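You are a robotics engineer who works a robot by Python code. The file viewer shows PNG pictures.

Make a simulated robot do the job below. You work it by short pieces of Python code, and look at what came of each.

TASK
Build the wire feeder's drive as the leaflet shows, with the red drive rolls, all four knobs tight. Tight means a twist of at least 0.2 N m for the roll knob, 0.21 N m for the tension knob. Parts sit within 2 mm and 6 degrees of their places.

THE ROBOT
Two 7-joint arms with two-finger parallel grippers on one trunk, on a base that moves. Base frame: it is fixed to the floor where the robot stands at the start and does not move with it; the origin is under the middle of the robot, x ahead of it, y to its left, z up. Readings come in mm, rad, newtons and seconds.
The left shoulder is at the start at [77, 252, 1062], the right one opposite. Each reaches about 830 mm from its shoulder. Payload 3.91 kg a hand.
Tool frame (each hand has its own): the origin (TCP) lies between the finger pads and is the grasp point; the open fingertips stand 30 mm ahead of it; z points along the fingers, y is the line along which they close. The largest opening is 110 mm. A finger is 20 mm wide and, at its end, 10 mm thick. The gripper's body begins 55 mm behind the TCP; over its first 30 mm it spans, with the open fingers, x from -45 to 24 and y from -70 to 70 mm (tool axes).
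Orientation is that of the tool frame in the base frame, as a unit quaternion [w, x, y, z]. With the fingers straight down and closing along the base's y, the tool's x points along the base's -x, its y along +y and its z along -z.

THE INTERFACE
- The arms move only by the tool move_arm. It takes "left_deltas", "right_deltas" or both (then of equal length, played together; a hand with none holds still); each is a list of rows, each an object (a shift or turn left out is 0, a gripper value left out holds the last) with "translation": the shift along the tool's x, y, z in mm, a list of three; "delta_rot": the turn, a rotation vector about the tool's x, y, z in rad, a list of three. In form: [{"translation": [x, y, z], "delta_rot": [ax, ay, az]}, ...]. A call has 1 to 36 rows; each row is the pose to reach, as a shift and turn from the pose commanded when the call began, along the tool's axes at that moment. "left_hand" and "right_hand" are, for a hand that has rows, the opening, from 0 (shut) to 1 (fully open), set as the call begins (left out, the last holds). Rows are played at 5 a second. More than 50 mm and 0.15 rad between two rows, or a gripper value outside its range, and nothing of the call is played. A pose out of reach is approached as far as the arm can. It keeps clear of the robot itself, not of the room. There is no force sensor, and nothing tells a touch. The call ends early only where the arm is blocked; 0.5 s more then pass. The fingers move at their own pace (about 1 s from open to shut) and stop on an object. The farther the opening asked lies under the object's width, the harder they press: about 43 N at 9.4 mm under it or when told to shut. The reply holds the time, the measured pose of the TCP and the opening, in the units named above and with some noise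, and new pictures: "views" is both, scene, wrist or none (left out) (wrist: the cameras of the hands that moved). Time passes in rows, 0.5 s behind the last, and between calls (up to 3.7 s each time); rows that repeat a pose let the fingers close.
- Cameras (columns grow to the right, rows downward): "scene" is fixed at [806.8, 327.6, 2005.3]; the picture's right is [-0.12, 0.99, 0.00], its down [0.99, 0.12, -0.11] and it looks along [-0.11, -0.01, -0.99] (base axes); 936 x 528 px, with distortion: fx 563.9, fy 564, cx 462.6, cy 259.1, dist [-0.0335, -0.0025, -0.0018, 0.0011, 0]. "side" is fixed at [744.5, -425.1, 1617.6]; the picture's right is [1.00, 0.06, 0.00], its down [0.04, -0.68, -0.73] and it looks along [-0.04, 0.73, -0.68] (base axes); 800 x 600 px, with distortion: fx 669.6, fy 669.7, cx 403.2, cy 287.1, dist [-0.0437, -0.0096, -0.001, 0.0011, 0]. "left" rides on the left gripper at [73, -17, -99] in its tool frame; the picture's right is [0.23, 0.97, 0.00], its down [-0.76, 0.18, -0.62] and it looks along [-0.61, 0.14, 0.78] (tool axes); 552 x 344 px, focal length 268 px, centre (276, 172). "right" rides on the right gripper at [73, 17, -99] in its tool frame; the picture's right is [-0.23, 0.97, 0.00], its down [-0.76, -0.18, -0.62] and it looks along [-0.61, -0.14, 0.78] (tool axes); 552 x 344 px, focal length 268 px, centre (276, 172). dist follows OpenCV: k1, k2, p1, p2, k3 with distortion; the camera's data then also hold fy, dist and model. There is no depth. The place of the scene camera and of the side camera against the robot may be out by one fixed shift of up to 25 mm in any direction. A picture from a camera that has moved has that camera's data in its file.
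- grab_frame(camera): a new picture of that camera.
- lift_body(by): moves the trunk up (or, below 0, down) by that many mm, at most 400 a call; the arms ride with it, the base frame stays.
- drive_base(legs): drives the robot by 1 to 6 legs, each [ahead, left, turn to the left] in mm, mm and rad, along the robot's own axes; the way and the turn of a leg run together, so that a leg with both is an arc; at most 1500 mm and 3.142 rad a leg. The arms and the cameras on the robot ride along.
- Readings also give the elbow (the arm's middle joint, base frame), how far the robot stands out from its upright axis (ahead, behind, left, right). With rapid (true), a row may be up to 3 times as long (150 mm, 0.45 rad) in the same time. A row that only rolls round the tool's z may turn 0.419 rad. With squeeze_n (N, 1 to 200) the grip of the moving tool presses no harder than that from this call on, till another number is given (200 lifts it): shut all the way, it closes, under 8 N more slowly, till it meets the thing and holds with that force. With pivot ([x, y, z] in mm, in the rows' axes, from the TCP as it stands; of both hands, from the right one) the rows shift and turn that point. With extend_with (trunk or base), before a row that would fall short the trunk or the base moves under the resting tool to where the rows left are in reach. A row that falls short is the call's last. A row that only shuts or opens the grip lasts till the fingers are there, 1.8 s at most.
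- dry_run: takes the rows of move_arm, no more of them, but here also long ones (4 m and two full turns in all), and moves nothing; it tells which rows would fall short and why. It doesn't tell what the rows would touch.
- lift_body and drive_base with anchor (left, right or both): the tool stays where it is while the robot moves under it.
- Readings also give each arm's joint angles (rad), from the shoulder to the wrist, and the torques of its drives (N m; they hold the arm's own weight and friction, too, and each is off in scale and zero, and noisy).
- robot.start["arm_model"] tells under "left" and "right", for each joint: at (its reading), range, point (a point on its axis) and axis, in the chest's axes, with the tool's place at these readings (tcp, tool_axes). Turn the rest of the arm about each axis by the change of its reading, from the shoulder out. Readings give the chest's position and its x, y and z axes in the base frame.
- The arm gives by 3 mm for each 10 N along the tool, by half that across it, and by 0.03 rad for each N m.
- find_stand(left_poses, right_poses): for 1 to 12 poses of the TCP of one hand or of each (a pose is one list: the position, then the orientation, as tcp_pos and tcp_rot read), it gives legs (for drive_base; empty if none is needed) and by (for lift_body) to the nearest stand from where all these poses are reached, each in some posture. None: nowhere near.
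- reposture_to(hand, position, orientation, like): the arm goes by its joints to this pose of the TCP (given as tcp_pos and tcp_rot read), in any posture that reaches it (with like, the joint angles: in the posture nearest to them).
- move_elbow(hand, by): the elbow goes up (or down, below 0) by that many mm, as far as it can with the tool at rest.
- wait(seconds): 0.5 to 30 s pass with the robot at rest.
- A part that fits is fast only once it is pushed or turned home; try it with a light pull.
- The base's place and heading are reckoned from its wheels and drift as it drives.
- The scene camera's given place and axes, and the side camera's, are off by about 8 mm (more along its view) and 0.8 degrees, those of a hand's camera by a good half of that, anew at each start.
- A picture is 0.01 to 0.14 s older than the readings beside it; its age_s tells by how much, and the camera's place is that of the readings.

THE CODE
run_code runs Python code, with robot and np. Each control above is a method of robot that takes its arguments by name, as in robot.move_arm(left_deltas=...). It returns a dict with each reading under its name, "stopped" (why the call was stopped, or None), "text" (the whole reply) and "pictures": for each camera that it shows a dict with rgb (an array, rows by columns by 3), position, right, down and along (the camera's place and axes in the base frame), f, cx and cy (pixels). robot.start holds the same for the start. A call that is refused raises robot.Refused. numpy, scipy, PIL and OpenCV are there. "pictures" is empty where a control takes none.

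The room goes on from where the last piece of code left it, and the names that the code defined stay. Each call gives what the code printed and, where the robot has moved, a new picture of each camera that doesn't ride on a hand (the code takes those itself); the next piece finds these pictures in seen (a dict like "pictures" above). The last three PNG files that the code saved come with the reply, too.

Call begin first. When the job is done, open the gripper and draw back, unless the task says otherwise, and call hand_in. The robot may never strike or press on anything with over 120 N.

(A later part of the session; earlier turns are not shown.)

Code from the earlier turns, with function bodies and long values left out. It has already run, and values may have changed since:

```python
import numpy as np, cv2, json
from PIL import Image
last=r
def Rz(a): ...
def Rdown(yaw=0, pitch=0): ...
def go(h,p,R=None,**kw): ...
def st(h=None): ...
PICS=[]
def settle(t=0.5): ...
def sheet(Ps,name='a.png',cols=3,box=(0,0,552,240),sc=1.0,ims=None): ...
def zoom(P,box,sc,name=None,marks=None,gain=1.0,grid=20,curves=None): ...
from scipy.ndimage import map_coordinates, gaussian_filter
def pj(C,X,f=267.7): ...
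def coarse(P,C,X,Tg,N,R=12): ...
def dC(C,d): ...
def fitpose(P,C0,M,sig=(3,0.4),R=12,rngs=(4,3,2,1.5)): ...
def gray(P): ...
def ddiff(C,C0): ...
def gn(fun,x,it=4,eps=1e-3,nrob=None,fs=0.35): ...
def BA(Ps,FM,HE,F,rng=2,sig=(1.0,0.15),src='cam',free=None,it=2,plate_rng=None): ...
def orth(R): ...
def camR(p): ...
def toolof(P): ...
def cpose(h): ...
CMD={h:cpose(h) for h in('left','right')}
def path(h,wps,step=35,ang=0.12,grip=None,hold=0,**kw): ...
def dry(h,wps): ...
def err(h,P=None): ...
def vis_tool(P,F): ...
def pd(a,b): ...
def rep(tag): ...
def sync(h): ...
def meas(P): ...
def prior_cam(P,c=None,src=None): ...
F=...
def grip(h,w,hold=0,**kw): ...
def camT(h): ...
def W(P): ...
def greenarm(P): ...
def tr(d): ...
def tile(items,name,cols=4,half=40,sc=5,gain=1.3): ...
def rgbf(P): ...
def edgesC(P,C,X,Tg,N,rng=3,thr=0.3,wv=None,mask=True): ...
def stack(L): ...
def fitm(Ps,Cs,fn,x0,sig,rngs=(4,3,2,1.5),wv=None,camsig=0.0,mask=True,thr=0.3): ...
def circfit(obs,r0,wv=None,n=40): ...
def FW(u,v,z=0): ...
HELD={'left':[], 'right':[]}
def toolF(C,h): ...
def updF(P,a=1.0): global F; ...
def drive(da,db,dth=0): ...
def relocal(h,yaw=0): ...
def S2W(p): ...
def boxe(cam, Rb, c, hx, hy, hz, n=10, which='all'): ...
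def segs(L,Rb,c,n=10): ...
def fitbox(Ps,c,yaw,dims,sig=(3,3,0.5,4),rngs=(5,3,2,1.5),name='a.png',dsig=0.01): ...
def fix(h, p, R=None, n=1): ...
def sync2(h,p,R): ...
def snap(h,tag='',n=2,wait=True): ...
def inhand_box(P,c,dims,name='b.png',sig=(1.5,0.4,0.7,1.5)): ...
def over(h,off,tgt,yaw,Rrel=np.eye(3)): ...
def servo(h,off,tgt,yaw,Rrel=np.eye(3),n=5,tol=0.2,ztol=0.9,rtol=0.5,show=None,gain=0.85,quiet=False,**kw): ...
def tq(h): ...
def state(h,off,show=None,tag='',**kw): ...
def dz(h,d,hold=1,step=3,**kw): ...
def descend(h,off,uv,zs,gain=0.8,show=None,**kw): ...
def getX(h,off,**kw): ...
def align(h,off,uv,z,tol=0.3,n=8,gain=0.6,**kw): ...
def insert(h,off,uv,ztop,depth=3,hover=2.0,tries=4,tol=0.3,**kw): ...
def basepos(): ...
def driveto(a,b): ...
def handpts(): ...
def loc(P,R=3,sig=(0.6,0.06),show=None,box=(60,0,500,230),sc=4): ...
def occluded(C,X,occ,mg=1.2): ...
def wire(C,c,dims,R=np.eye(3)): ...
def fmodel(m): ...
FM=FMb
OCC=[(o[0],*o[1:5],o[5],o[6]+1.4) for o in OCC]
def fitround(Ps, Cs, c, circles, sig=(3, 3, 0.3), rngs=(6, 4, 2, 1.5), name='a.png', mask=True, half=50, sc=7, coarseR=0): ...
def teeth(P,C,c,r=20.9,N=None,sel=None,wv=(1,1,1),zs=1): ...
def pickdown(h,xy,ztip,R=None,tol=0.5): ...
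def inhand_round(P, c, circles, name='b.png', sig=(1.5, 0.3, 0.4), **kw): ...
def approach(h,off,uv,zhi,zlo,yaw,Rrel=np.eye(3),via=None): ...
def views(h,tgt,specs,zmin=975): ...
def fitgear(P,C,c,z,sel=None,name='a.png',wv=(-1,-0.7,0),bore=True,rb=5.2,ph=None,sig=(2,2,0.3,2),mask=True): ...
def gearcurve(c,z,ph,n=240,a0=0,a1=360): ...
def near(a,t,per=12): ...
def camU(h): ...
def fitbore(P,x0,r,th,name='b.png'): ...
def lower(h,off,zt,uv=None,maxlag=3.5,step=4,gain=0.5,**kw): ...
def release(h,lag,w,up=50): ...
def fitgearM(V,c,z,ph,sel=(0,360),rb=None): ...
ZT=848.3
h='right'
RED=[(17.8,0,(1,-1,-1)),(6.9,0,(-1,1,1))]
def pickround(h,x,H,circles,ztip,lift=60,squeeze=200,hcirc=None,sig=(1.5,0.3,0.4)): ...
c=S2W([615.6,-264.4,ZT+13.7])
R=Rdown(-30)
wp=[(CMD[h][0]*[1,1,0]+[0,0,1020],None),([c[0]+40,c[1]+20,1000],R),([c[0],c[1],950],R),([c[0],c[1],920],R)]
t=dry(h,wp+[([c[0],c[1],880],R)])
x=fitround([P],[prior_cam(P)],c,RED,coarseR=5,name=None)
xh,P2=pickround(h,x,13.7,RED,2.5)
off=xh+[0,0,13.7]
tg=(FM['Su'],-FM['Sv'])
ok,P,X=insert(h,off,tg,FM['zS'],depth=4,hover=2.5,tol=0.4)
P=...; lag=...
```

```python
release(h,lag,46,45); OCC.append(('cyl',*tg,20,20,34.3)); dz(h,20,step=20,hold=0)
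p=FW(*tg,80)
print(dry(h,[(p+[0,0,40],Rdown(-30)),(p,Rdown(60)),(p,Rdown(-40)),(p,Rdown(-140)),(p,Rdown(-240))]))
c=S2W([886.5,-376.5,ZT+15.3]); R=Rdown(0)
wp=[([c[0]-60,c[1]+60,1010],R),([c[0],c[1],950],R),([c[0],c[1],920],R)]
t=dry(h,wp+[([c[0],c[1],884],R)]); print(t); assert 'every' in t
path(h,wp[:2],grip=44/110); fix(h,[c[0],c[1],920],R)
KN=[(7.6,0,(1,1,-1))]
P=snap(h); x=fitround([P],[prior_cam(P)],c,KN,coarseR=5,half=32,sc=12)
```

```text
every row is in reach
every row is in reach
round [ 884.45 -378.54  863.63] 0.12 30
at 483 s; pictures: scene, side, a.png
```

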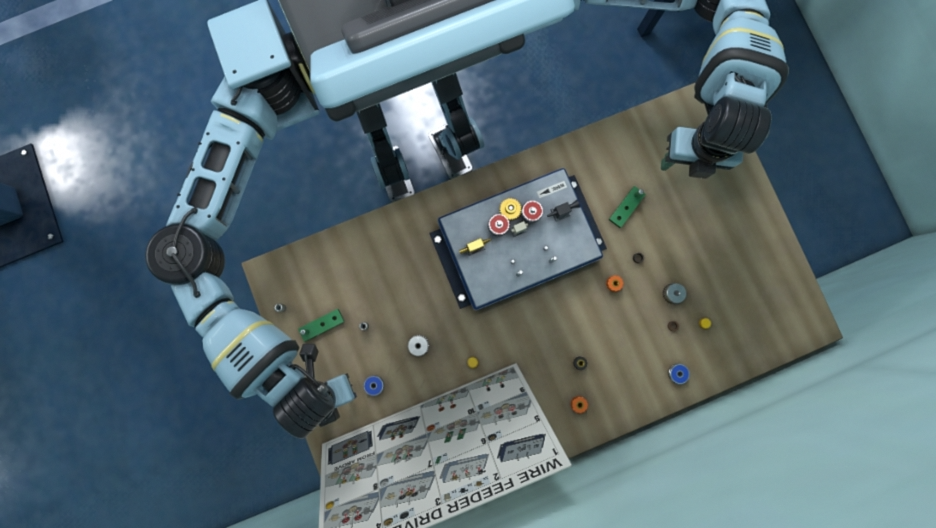

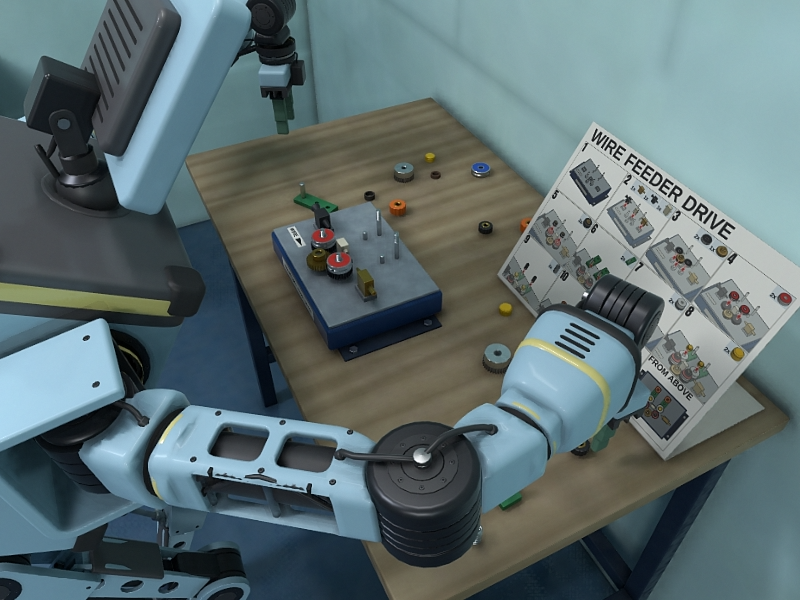

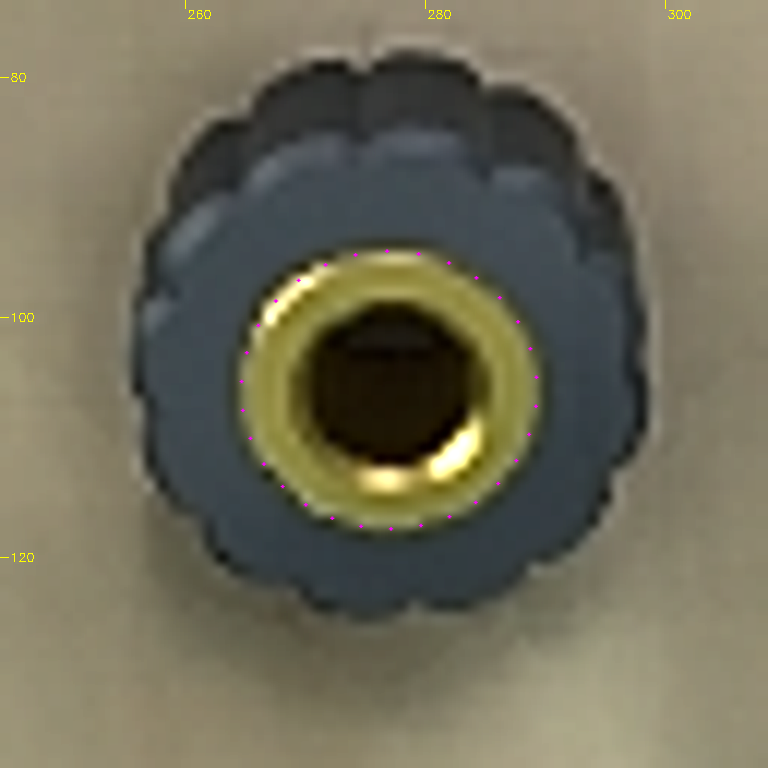

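```python
def lobes(P,C,c,r=12.6,rng=range(10,20)):
    t=np.radians(np.arange(0,360,1.0)); g=sum(rgbf(P)); uv=pj(C,np.c_[c[0]+r*np.cos(t),c[1]+r*np.sin(t),c[2]+0*t]); v=map_coordinates(g,[uv[:,1],uv[:,0]],order=1); v=v-gaussian_filter(v,14,mode='wrap')
    return {n:float(round(abs((v*np.exp(-1j*n*t)).mean()),2)) for n in rng}
print(lobes(P,prior_cam(P),x-[0,0,0.6],12.9))
HK=15.1
xh,P2=pickround(h,x,HK,KN,6.5,squeeze=25)
off=xh+[0,0,HK]; HELD[h]=[('tcyl',off[0],0,13.5,xh[2],off[2])]
tg=(FM['Su'],-FM['Sv'])
approach(h,off,tg,85,60,55)
P,X=align(h,off,tg,FM['zS']+2.5,0.3,show='a.png')
for d in(-3,-2,-2): dz(h,d); P,X=state(h,off,'a.png')
```

```text
{10: 0.15, 11: 0.4, 12: 0.21, 13: 0.51, 14: 0.56, 15: 0.17, 16: 0.23, 17: 0.15, 18: 0.16, 19: 0.14}
pickdown err [0.61 0.77 0.26]
round [ 885.72 -378.46  863.49] 0.16 30
in tool [-0.72 -0.62 21.56]
w 25.7 [ 884.73 -377.22  885.32]
w 25.7
round [-0.77 -0.21 21.63] 0.21 30
ztop 21.786034736350665
  servo 0 err [0.74 0.53 0.08] rot [-0.14 -0.17 -0.3 ] (0.27, 136)
  servo 1 err [-0.66 -0.1  -0.05] rot [-0.12 -0.18 -0.29] (0.29, 141)
  aligned 8 [-20.16 -34.64  52.12] err [-0.38 -0.32 -0.34] (0.23, 102)
 at [-19.14 -35.02  48.89] cmd [-20.72 -35.45  48.89] ypr [55.34  0.15  0.28] w 25.7 tq [26.1   1.3  10.   -2.08 -0.17 -0.13 -0.01] (0.22, 96)
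 at [-19.25 -35.04  47.64] cmd [-20.72 -35.45  46.89] ypr [55.28  0.01  0.19] w 25.7 tq [26.2   1.38  9.9  -1.66 -0.06 -0.11 -0.09] (0.16, 82)
 at [-19.42 -34.97  47.15] cmd [-20.72 -35.45  44.89] ypr [55.32 -0.17  0.3 ] w 25.7 tq [22.71  1.22  7.7  -1.13 -0.05  0.43  0.  ] (0.22, 86)
at 501 s; pictures: scene, side, b.png, a.png
```

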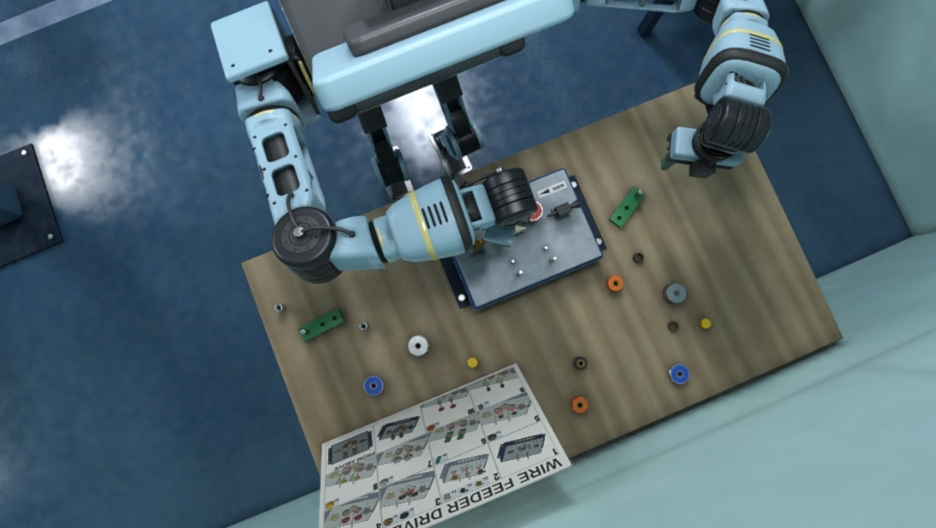

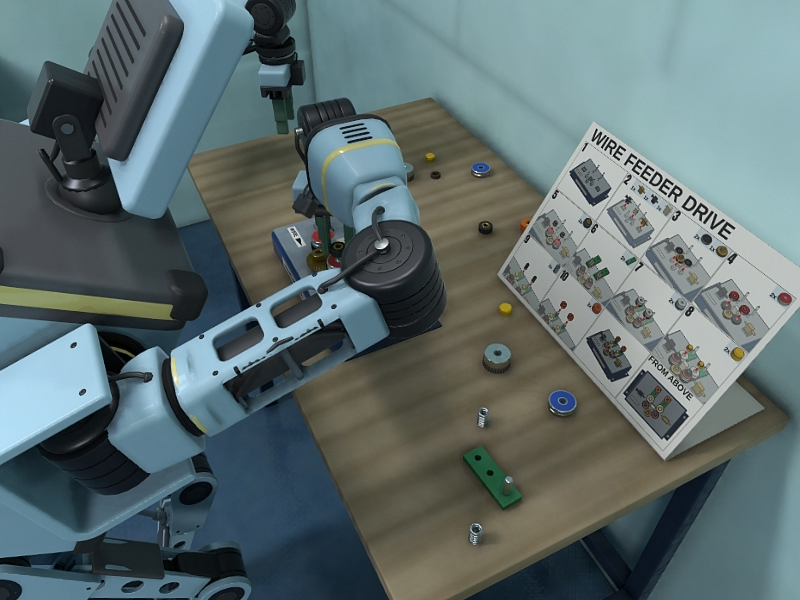

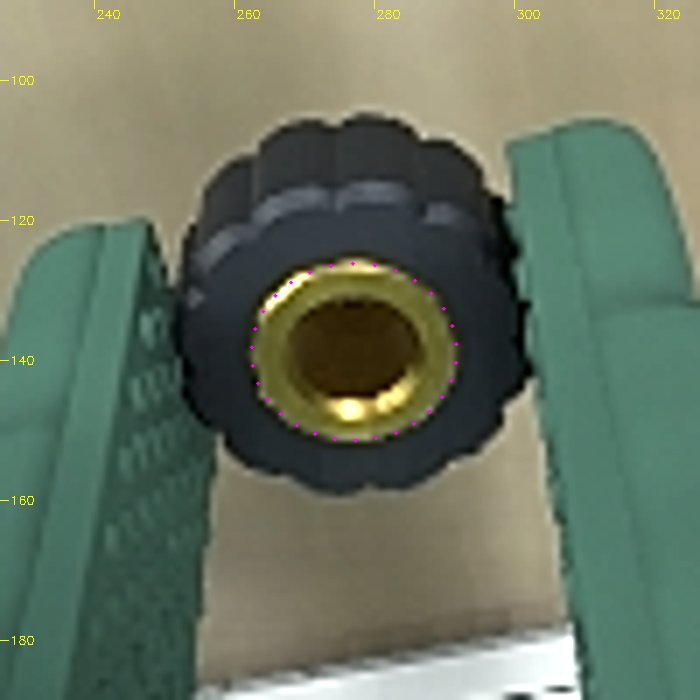

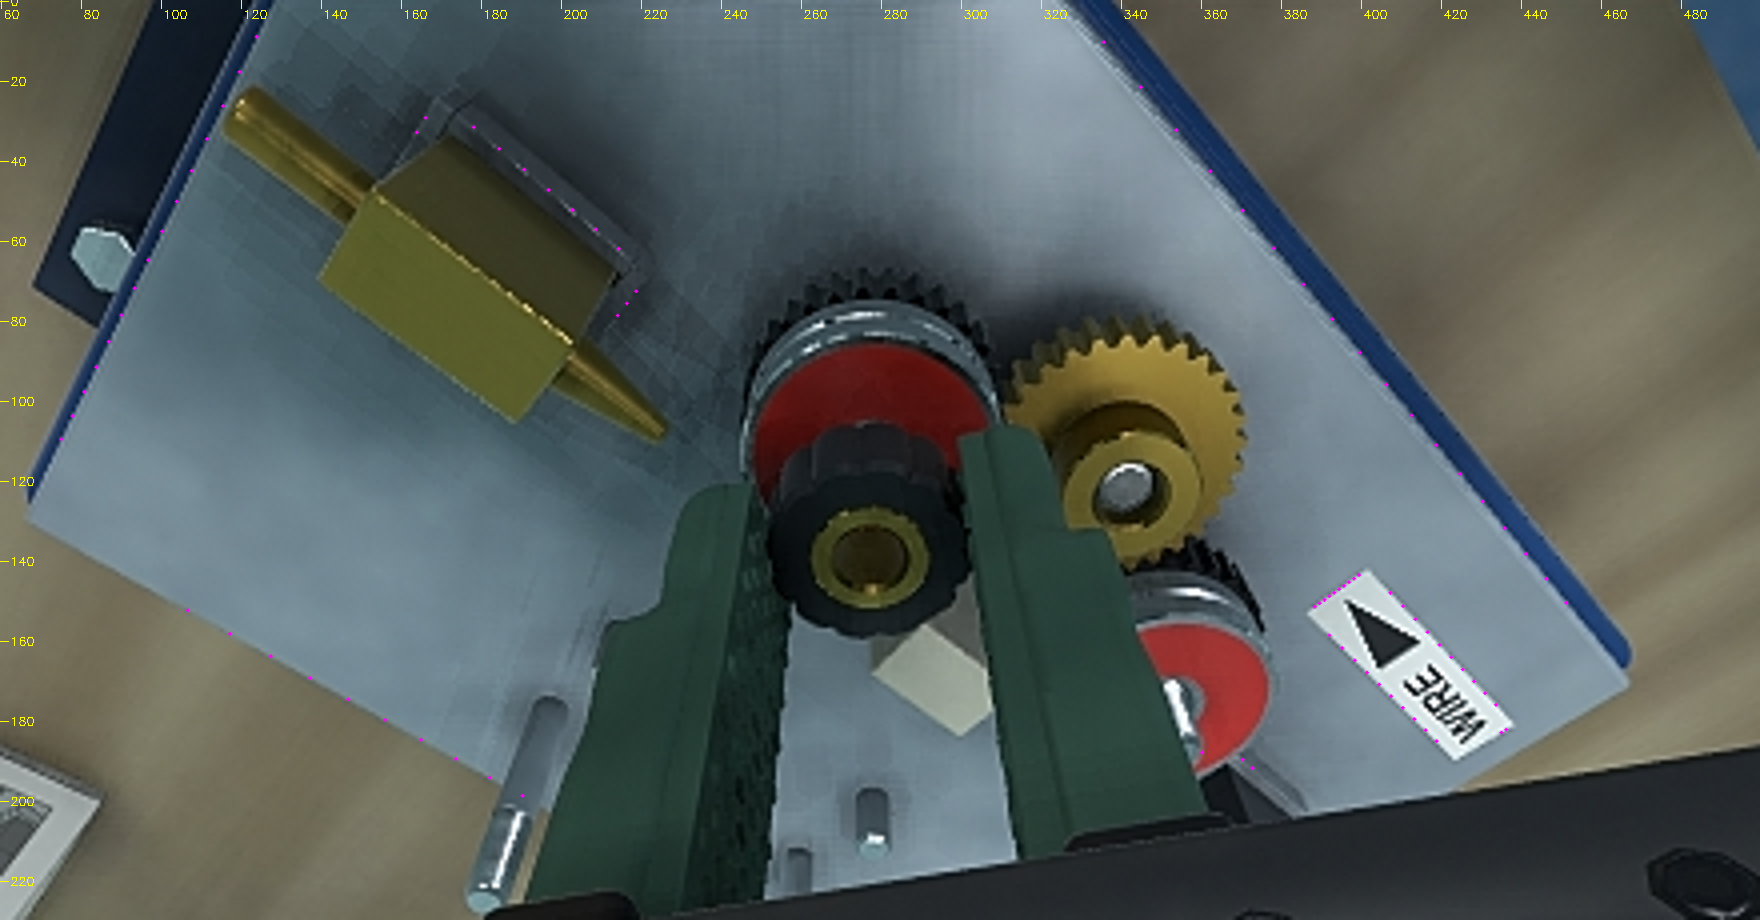

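```python
def yawof(R): return np.degrees(np.arctan2(-R[1,0],-R[0,0]))
def turn(h,off,deg,dzv=0,stepdeg=8,hold=1,dxy=(0,0),**kw):
    # deg>0: clockwise seen from above, about the vertical through the tool point off
    p0,R0=CMD[h]; X=p0+R0@off; n=int(max(1,np.ceil(abs(deg)/stepdeg))); wp=[]
    for i in range(1,n+1):
        R=Rz(-deg*i/n)@R0; wp.append((X+np.array([dxy[0],dxy[1],dzv])*i/n-R@off,R))
    return path(h,wp,ang=0.149,hold=hold,**kw)
def t7(h,n=3):
    v=[tq(h)[6]]
    for i in range(n-1): settle(); v.append(tq(h)[6])
    return float(np.round(np.mean(v),3))
ims=[]
for i in range(5):
    turn(h,off,57,-0.2); P,X=state(h,off); ims.append(zoom(P,(236,90,316,170),4,gain=2,grid=0))
Image.fromarray(np.hstack(ims)).save('a.png'); print(last['text'].split('\n')[11])
```

```text
at [-19.61 -34.48  44.62] cmd [-20.72 -35.45  44.69] ypr [-1.68  0.14  0.2 ] w 25.7 tq [25.4   1.45  9.11 -2.67 -0.06 -0.24 -0.03] (0.41, 94)
 at [-20.1  -34.93  44.09] cmd [-20.72 -35.45  44.49] ypr [-59.07  -0.01  -0.29] w 25.7 tq [24.12  1.05 10.54 -3.05  0.3  -1.33  0.02] (0.36, 75)
 at [-20.76 -34.94  44.26] cmd [-20.72 -35.45  44.29] ypr [-115.88    0.29   -0.55] w 25.7 tq [25.58  2.5   8.91 -3.61 -0.25 -0.39 -0.03] (0.44, 70)
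 at [-21.   -34.88  43.96] cmd [-20.72 -35.45  44.09] ypr [-173.3    -0.11   -0.67] w 25.7 tq [25.12  2.36  7.79 -4.21 -0.25 -0.08 -0.07] (0.41, 94)
 at [-20.51 -34.95  43.55] cmd [-20.72 -35.45  43.89] ypr [129.81  -0.35  -0.13] w 25.7 tq [25.71  4.26  5.84 -4.55 -0.91  0.6  -0.02] (0.46, 83)
right_joint torques: [25.71, 4.26, 5.84, -4.55, -0.91, 0.6, -0.02]
at 511 s; pictures: scene, side, a.png
```

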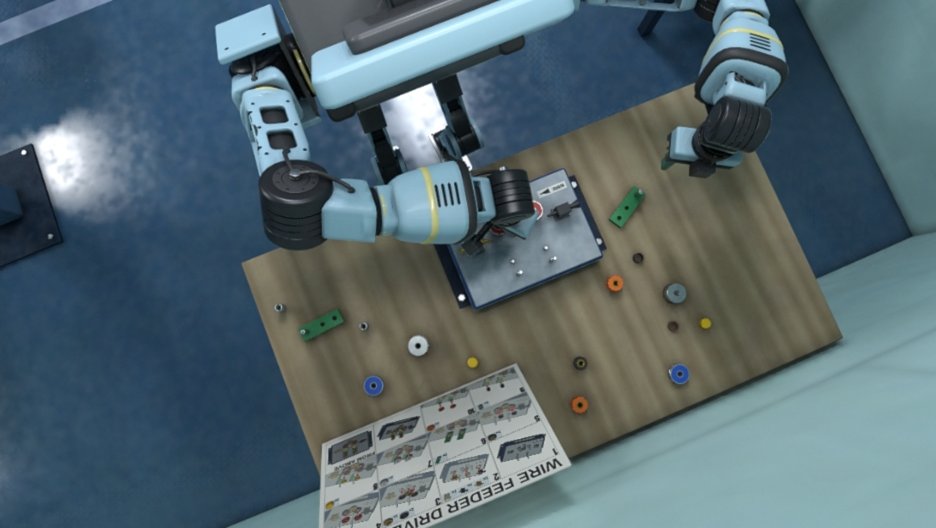

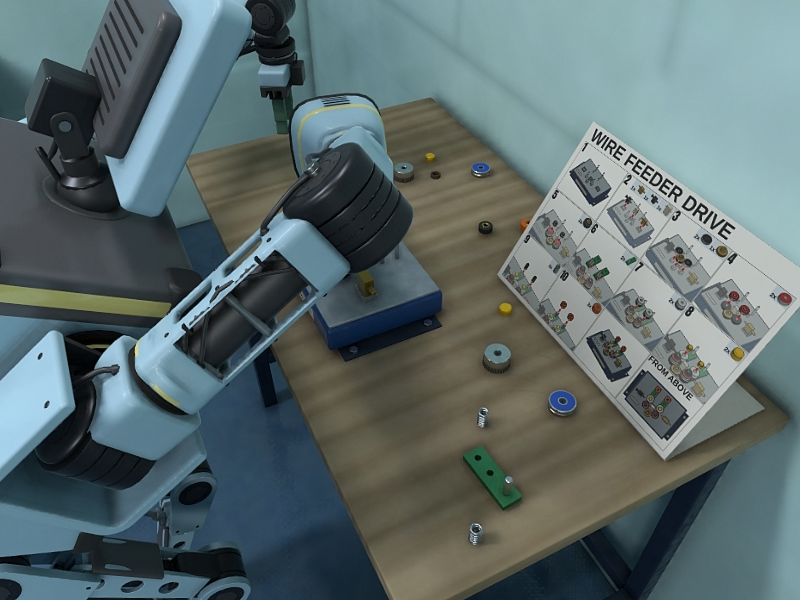

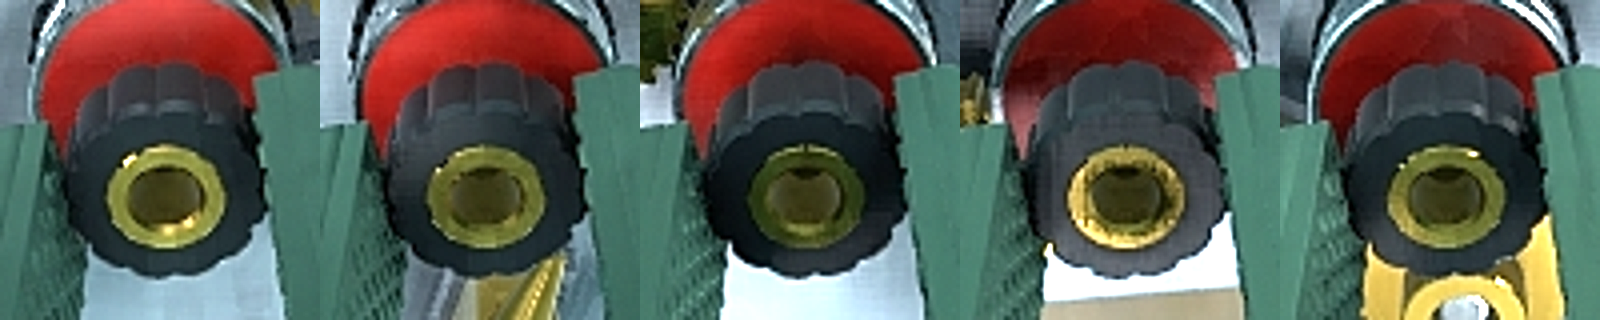

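```python
for d in(-2,2,2,-2): dz(h,d); P,X=state(h,off)
st(h); print([l for l in last['text'].split('\n') if 'allow' in l])
```

```text
at [-20.26 -34.68  43.02] cmd [-20.72 -35.45  41.89] ypr [129.73  -0.4   -0.11] w 25.7 tq [24.91  4.35  5.26 -4.18 -1.1   0.66 -0.04] (0.47, 81)
 at [-20.19 -34.59  42.96] cmd [-20.72 -35.45  43.89] ypr [129.72  -0.42  -0.01] w 25.7 tq [25.03  3.92  6.42 -5.24 -1.15  0.27 -0.04] (0.5, 81)
 at [-20.46 -34.83  45.37] cmd [-20.72 -35.45  45.89] ypr [129.69  -0.31  -0.11] w 25.7 tq [25.84  4.19  6.94 -4.3  -0.72  0.35 -0.02] (0.48, 87)
 at [-20.28 -34.74  45.35] cmd [-20.72 -35.45  43.89] ypr [129.69  -0.4   -0.02] w 25.7 tq [23.95  3.77  5.97 -4.98 -1.07  0.1  -0.01] (0.44, 86)
right [713.43  40.26 984.3 ] ypr [129.17  -0.38  -0.16] w 25.7 q [ 2.71  0.07 -1.95  1.64 -0.97  1.25  2.24] elb [ 625.31 -248.33 1254.6 ]
base [269.31   1.84] 0.501 chest [ 326.62    2.38 1085.  ]
["right joints allow a turn about the tool's z of: [0.873, -5.411]"]
at 513 s; pictures: scene, side
```

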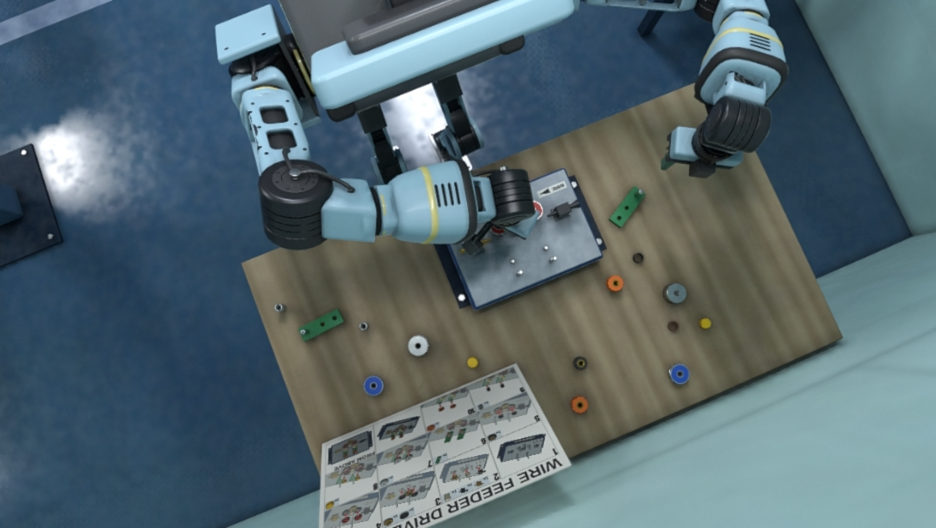

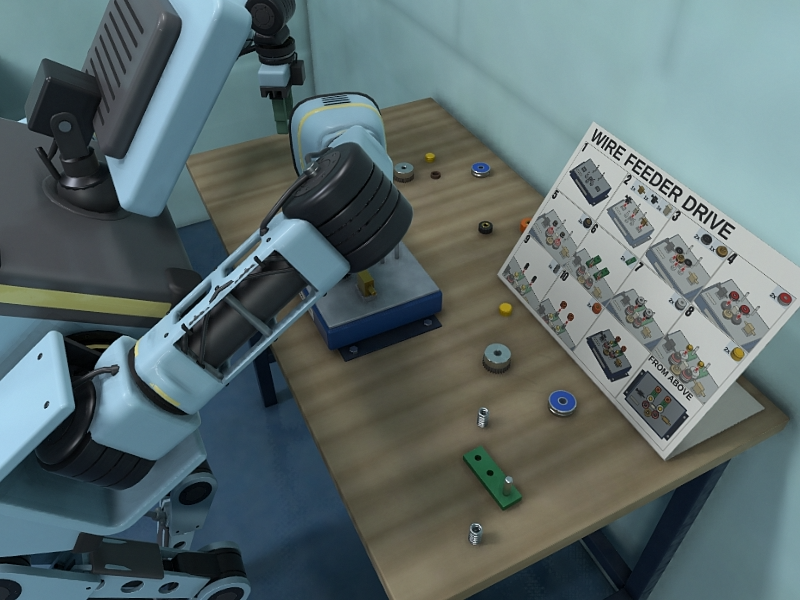

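```python
turn(h,off,-285,0,dxy=(0.1,0.5)); P,X=state(h,off)
for d in(-2,-2,-1.5,-1.5): 
    dz(h,d); P,X=state(h,off)
    Xc=Rz(F[3]).T@(CMD[h][0]+CMD[h][1]@off-F[:3])
    if X[2]-Xc[2]>2.5: break
```

```text
at [-20.35 -34.55  43.58] cmd [-20.63 -34.95  43.89] ypr [55.2   0.19  0.09] w 25.7 tq [25.72  0.28 10.31 -1.79 -0.13  0.07 -0.08] (0.24, 81)
 at [-20.3  -34.32  41.13] cmd [-20.63 -34.95  41.89] ypr [55.09  0.23  0.07] w 25.7 tq [26.18  0.66  9.59 -1.   -0.17 -0.18 -0.01] (0.23, 78)
 at [-20.01 -34.35  40.  ] cmd [-20.63 -34.95  39.89] ypr [55.02  0.01 -0.01] w 25.6 tq [24.94  0.03  8.62 -1.    0.14  0.05 -0.09] (0.26, 78)
 at [-19.97 -34.36  39.99] cmd [-20.63 -34.95  38.39] ypr [55.04 -0.03  0.02] w 25.6 tq [21.48  0.33  6.9  -0.28  0.11  0.29 -0.08] (0.24, 79)
 at [-19.96 -34.42  39.94] cmd [-20.63 -34.95  36.89] ypr [55.07 -0.07  0.  ] w 25.6 tq [20.55  0.15  6.   -1.51  0.08 -0.11 -0.05] (0.24, 79)
at 523 s; pictures: scene, side
```

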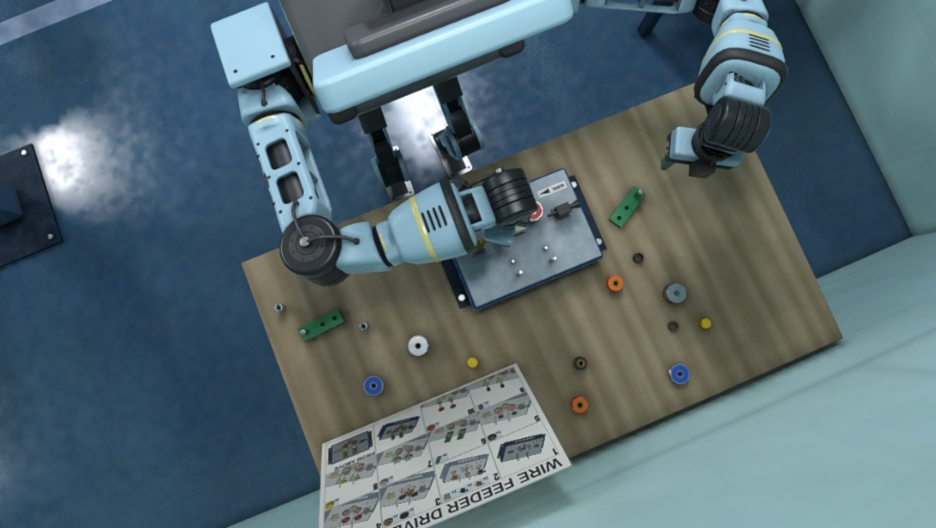

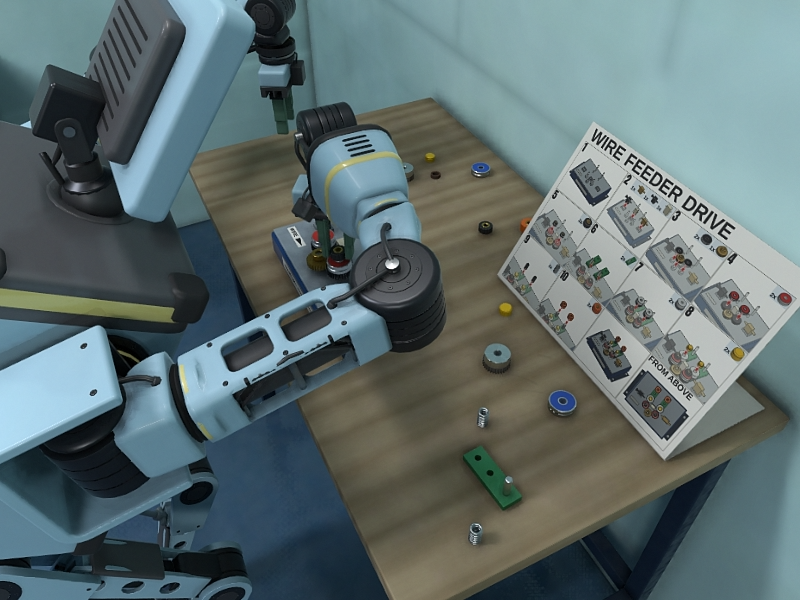

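```python
ims=[]
for i in range(5):
    turn(h,off,57,-0.1); P,X=state(h,off); ims.append(zoom(P,(236,90,316,170),4,gain=2,grid=0))
Image.fromarray(np.hstack(ims)).save('a.png')
for d in(2,2,2): dz(h,d); P,X=state(h,off)
```

```text
at [-19.52 -35.12  39.28] cmd [-20.63 -34.95  36.79] ypr [-1.63 -0.19  0.12] w 25.6 tq [22.71  0.11  7.42 -0.74  0.42 -0.6  -0.01] (0.43, 94)
 at [-20.4  -35.28  39.23] cmd [-20.63 -34.95  36.69] ypr [-58.97   0.18  -0.14] w 25.6 tq [22.64  0.06  7.46 -1.45  0.2  -1.37  0.02] (0.39, 64)
 at [-21.04 -35.31  39.21] cmd [-20.63 -34.95  36.59] ypr [-115.83   -0.19   -0.25] w 25.6 tq [22.56  0.09  8.28 -3.07 -0.48 -2.24  0.05] (0.44, 69)
 at [-21.28 -34.77  38.62] cmd [-20.63 -34.95  36.49] ypr [-172.89   -0.23   -0.4 ] w 25.6 tq [22.21  1.22  6.63 -3.18 -0.48 -0.88 -0.02] (0.37, 96)
 at [-20.72 -34.51  38.86] cmd [-20.63 -34.95  36.39] ypr [130.18  -0.39  -0.23] w 25.6 tq [22.55  2.13  5.83 -3.55 -0.27 -0.14  0.03] (0.39, 80)
 at [-20.74 -34.54  38.91] cmd [-20.63 -34.95  38.39] ypr [130.12  -0.4   -0.16] w 25.6 tq [23.43  3.46  6.66 -3.53 -0.54 -0.22  0.02] (0.38, 80)
 at [-20.74 -34.51  38.88] cmd [-20.63 -34.95  40.39] ypr [130.07  -0.41  -0.18] w 25.6 tq [25.34  4.14  8.11 -4.74 -0.55  0.12 -0.09] (0.44, 84)
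 at [-20.7  -34.53  38.93] cmd [-20.63 -34.95  42.39] ypr [130.06  -0.41  -0.17] w 25.6 tq [30.65  4.7  11.03 -5.03 -0.32  0.19 -0.01] (0.43, 83)
at 534 s; pictures: scene, side, a.png
```

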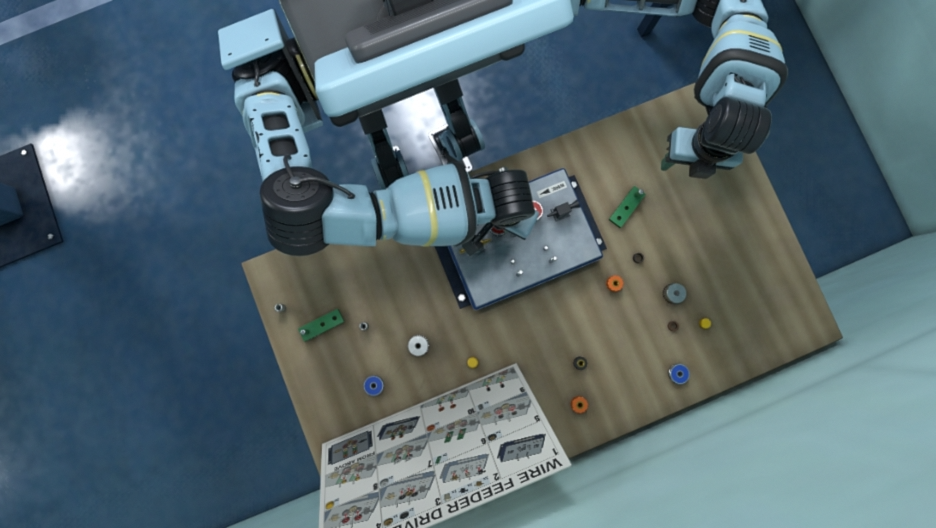

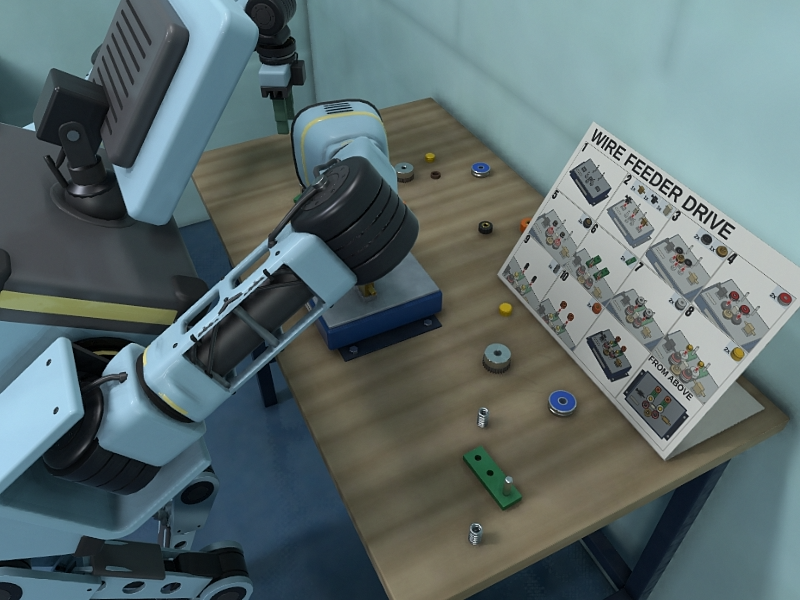

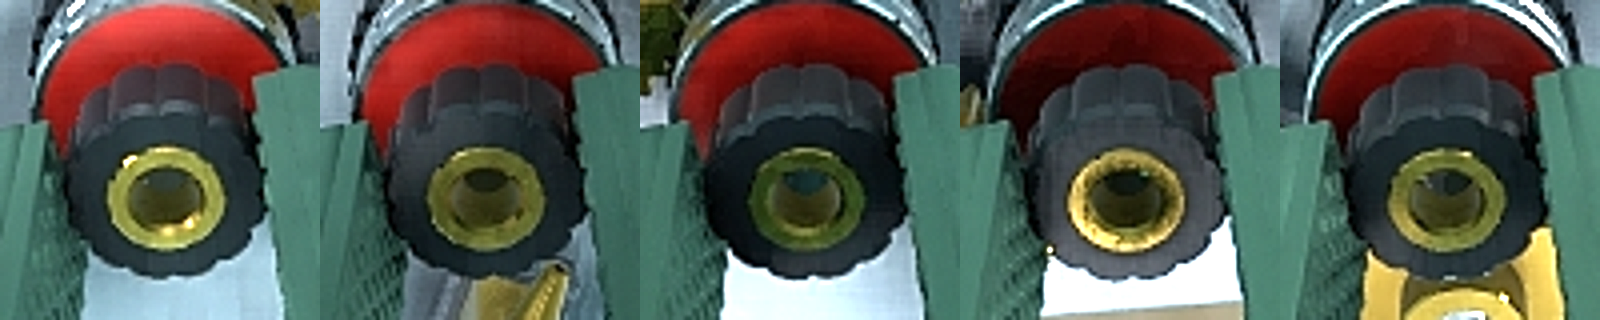

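```python
dz(h,-3.5)
def regrip(h,off,back,wopen,squeeze,tgt=None):
    grip(h,wopen); turn(h,off,-back,0,stepdeg=8.5)
    if tgt is not None:
        P,X=getX(h,off); e=np.array(tgt)-X
        if np.hypot(*e[:2])>0.6 or abs(e[2])>0.8: go(h,CMD[h][0]+Rz(F[3])@e*0.7,hold=1)
    grip(h,0,hold=3,squeeze_n=squeeze)
def stroke(h,off,total,n,pitch,tlim,t0,ims=None):
    for i in range(n):
        turn(h,off,total/n,-pitch*total/n/360); P,X=getX(h,off); t=tq(h)[6]-t0
        print('   yaw %.0f'%yawof(CMD[h][1]),X,'t7 %.2f'%t,'w',P['w'])
        if ims is not None: ims.append(zoom(P,(236,90,326,175),3,gain=2,grid=0))
        if abs(t)>tlim and abs(t7(h,3)-t0)>tlim: return True,(i+1)*total/n,X
    return False,total,X
T0={'right':-0.05,'left':-0.09}
off=np.array([0,0,off[2]])+[off[0],-0.1,0]; zk=38.9; ims=[]; back=285
for k in range(2):
    regrip(h,off,back,33,12,(*tg,zk)); hit,back,X=stroke(h,off,285,5,1.37,0.17,T0[h],ims); zk-=1.37*back/360
    if hit: break
sheet(None,ims=ims,cols=5,box=(0,0,270,255))
```

```text
yaw -3 [-20.36 -34.98  38.31] t7 0.05 w 26.3
   yaw -60 [-20.69 -34.72  38.3 ] t7 0.02 w 26.3
   yaw -117 [-20.95 -34.66  37.86] t7 0.02 w 26.3
   yaw -174 [-20.57 -34.77  37.86] t7 0.07 w 26.3
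   yaw 129 [-20.28 -35.25  38.05] t7 0.01 w 26.2
   yaw -3 [-19.92 -34.95  37.03] t7 0.02 w 26.2
   yaw -60 [-20.52 -34.79  37.  ] t7 0.03 w 26.2
   yaw -117 [-21.07 -34.83  36.5 ] t7 0.02 w 26.2
   yaw -174 [-20.57 -34.83  36.54] t7 0.07 w 26.2
   yaw 129 [-20.23 -35.22  36.63] t7 0.08 w 26.2
at 576 s; pictures: scene, side, a.png
```

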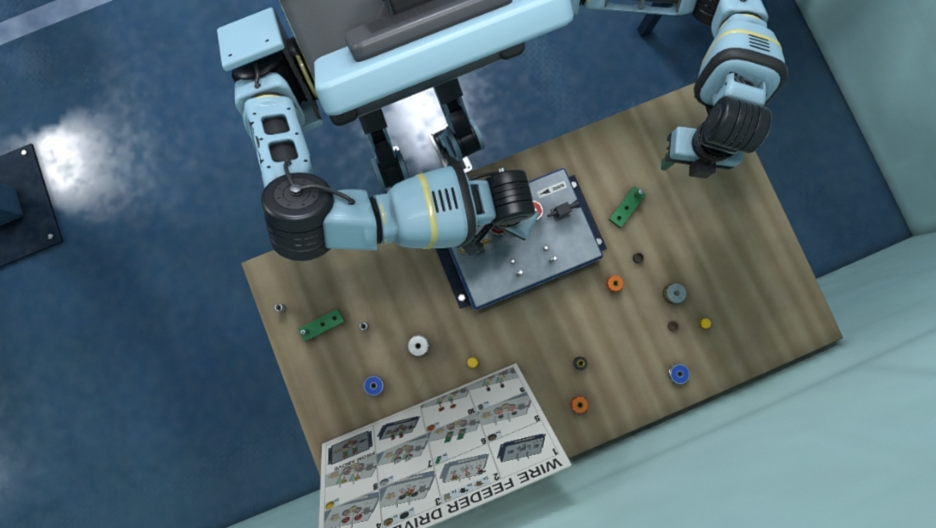

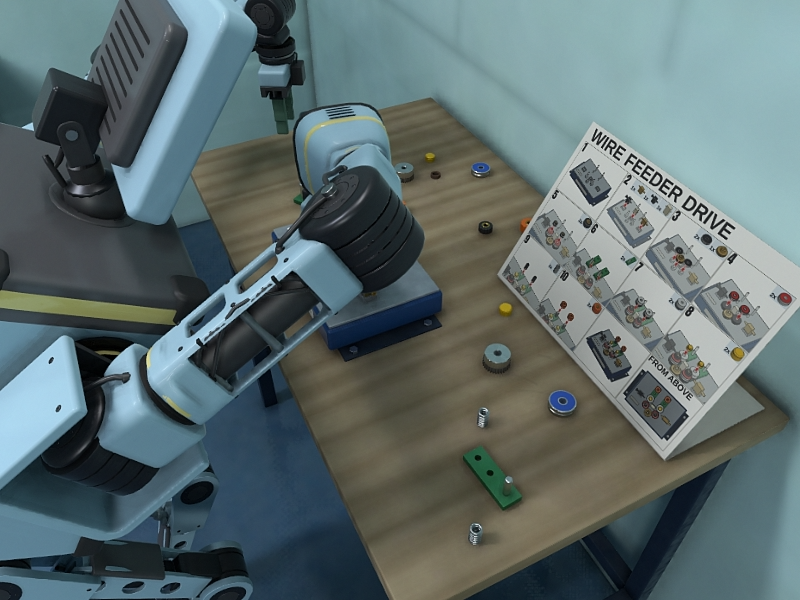

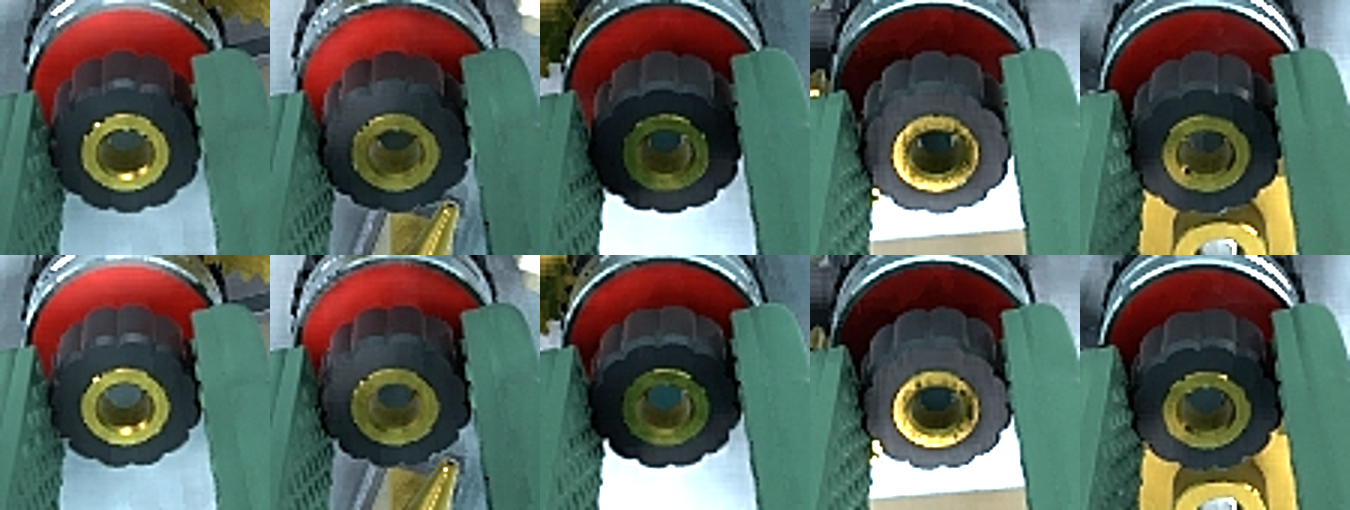

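```python
ims=[]
for k in range(2):
    regrip(h,off,back,33,12,(*tg,zk)); hit,back,X=stroke(h,off,285,10,1.37,0.15,T0[h],ims); zk-=1.37*back/360
    if hit: break
print(hit,back,t7(h,5)); sheet(None,ims=ims[-10:],cols=5,box=(0,0,270,255))
```

```text
yaw 26 [-20.48 -34.85  35.84] t7 0.05 w 26.2
   yaw -3 [-20.54 -34.88  35.91] t7 0.09 w 26.2
   yaw -31 [-20.33 -35.09  35.96] t7 0.03 w 25.6
   yaw -60 [-20.46 -34.88  36.14] t7 0.04 w 25.7
   yaw -88 [-20.57 -35.04  36.12] t7 0.04 w 25.7
   yaw -117 [-21.01 -34.89  35.76] t7 0.06 w 25.7
   yaw -145 [-21.94 -34.72  35.2 ] t7 0.06 w 25.7
   yaw -174 [-20.91 -34.8   35.66] t7 0.04 w 25.7
   yaw 158 [-20.85 -34.85  35.55] t7 0.08 w 25.7
   yaw 129 [-20.6  -34.82  35.83] t7 0.03 w 25.7
   yaw 26 [-19.92 -34.59  34.78] t7 0.05 w 26.6
   yaw -3 [-20.02 -34.91  34.82] t7 0.09 w 26.7
   yaw -31 [-20.37 -35.03  34.76] t7 0.06 w 26.7
   yaw -60 [-20.57 -35.1   34.72] t7 0.06 w 26.6
   yaw -88 [-20.66 -34.87  34.92] t7 0.04 w 26.6
   yaw -117 [-20.91 -34.74  34.48] t7 0.05 w 26.6
   yaw -145 [-21.65 -34.49  34.18] t7 -0.03 w 26.7
   yaw -174 [-20.72 -34.83  34.5 ] t7 0.09 w 26.6
   yaw 158 [-20.72 -34.87  34.49] t7 0.05 w 26.6
   yaw 129 [-20.43 -34.9   34.66] t7 0.06 w 26.6
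False 285 -0.002
at 621 s; pictures: scene, side, a.png
```

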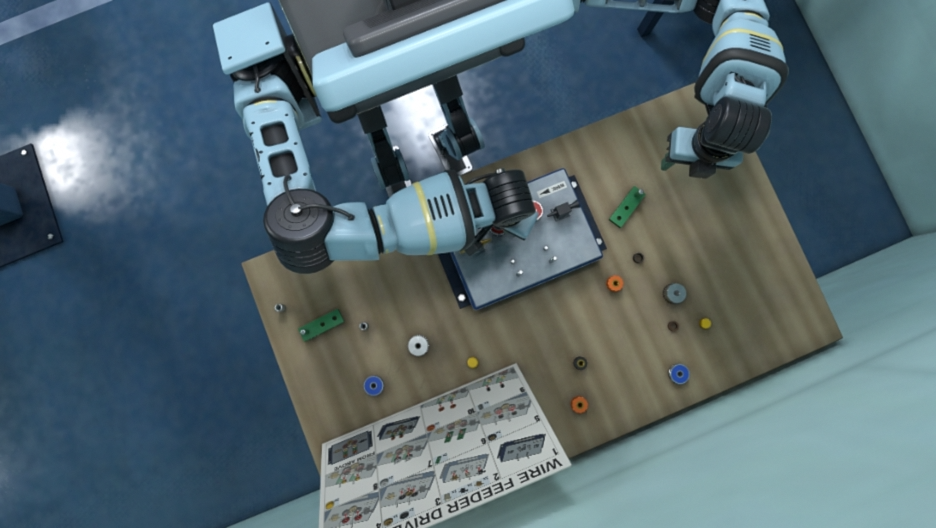

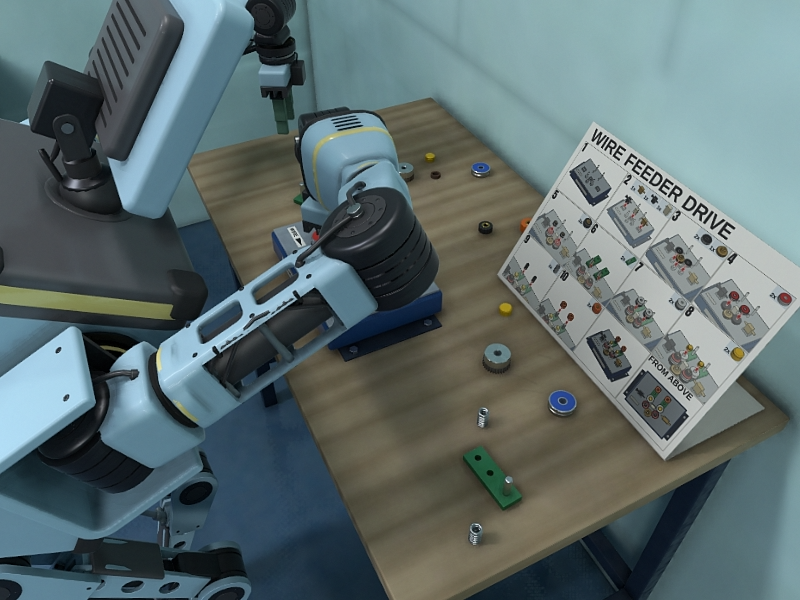

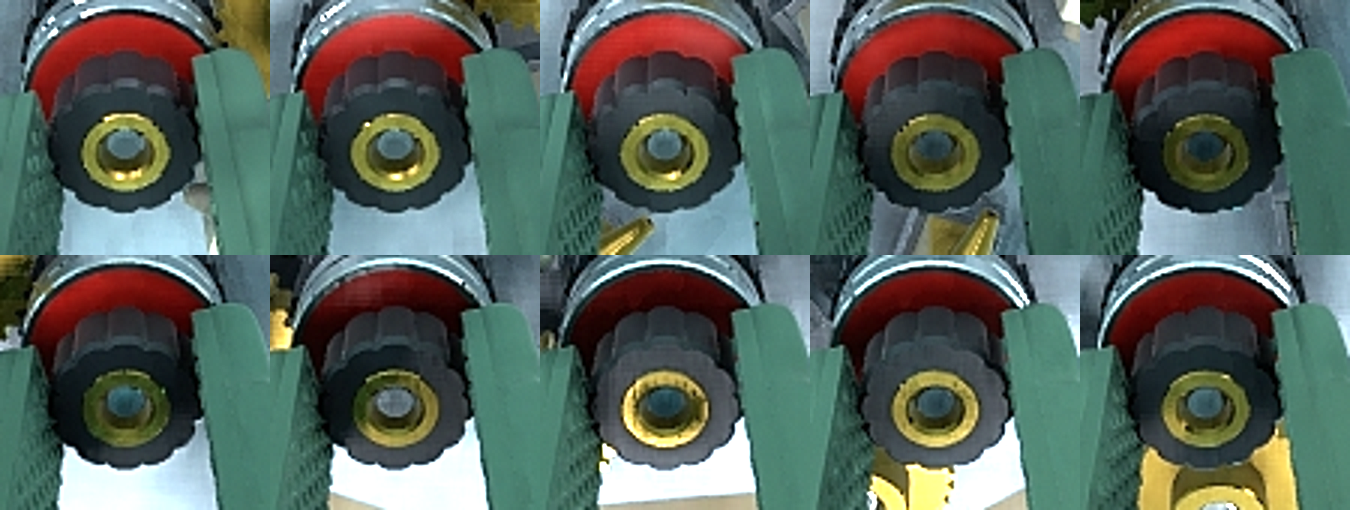

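```python
P=PICS[-1]; xh2=inhand_round(P,xh,KN,rngs=(2,1.5,1.2),sig=(0.15,0.3,2),name=None); print(xh)
ims=[]
regrip(h,off,back,33,12,(*tg,zk)); hit,back,X=stroke(h,off,285,10,1.37,0.15,T0[h],ims); zk-=1.37*back/360
print(hit,back,t7(h,5)); sheet(None,ims=ims[-10:],cols=5,box=(0,0,270,255))
```

```text
round [-0.81 -0.13 19.73] 0.13 30
[-0.77 -0.21 21.63]
   yaw 26 [-20.61 -34.82  34.14] t7 0.17 w 25.5
   yaw -3 [-20.75 -34.96  34.36] t7 0.25 w 26.2
True 57.0 0.018
at 637 s; pictures: scene, side, a.png
```

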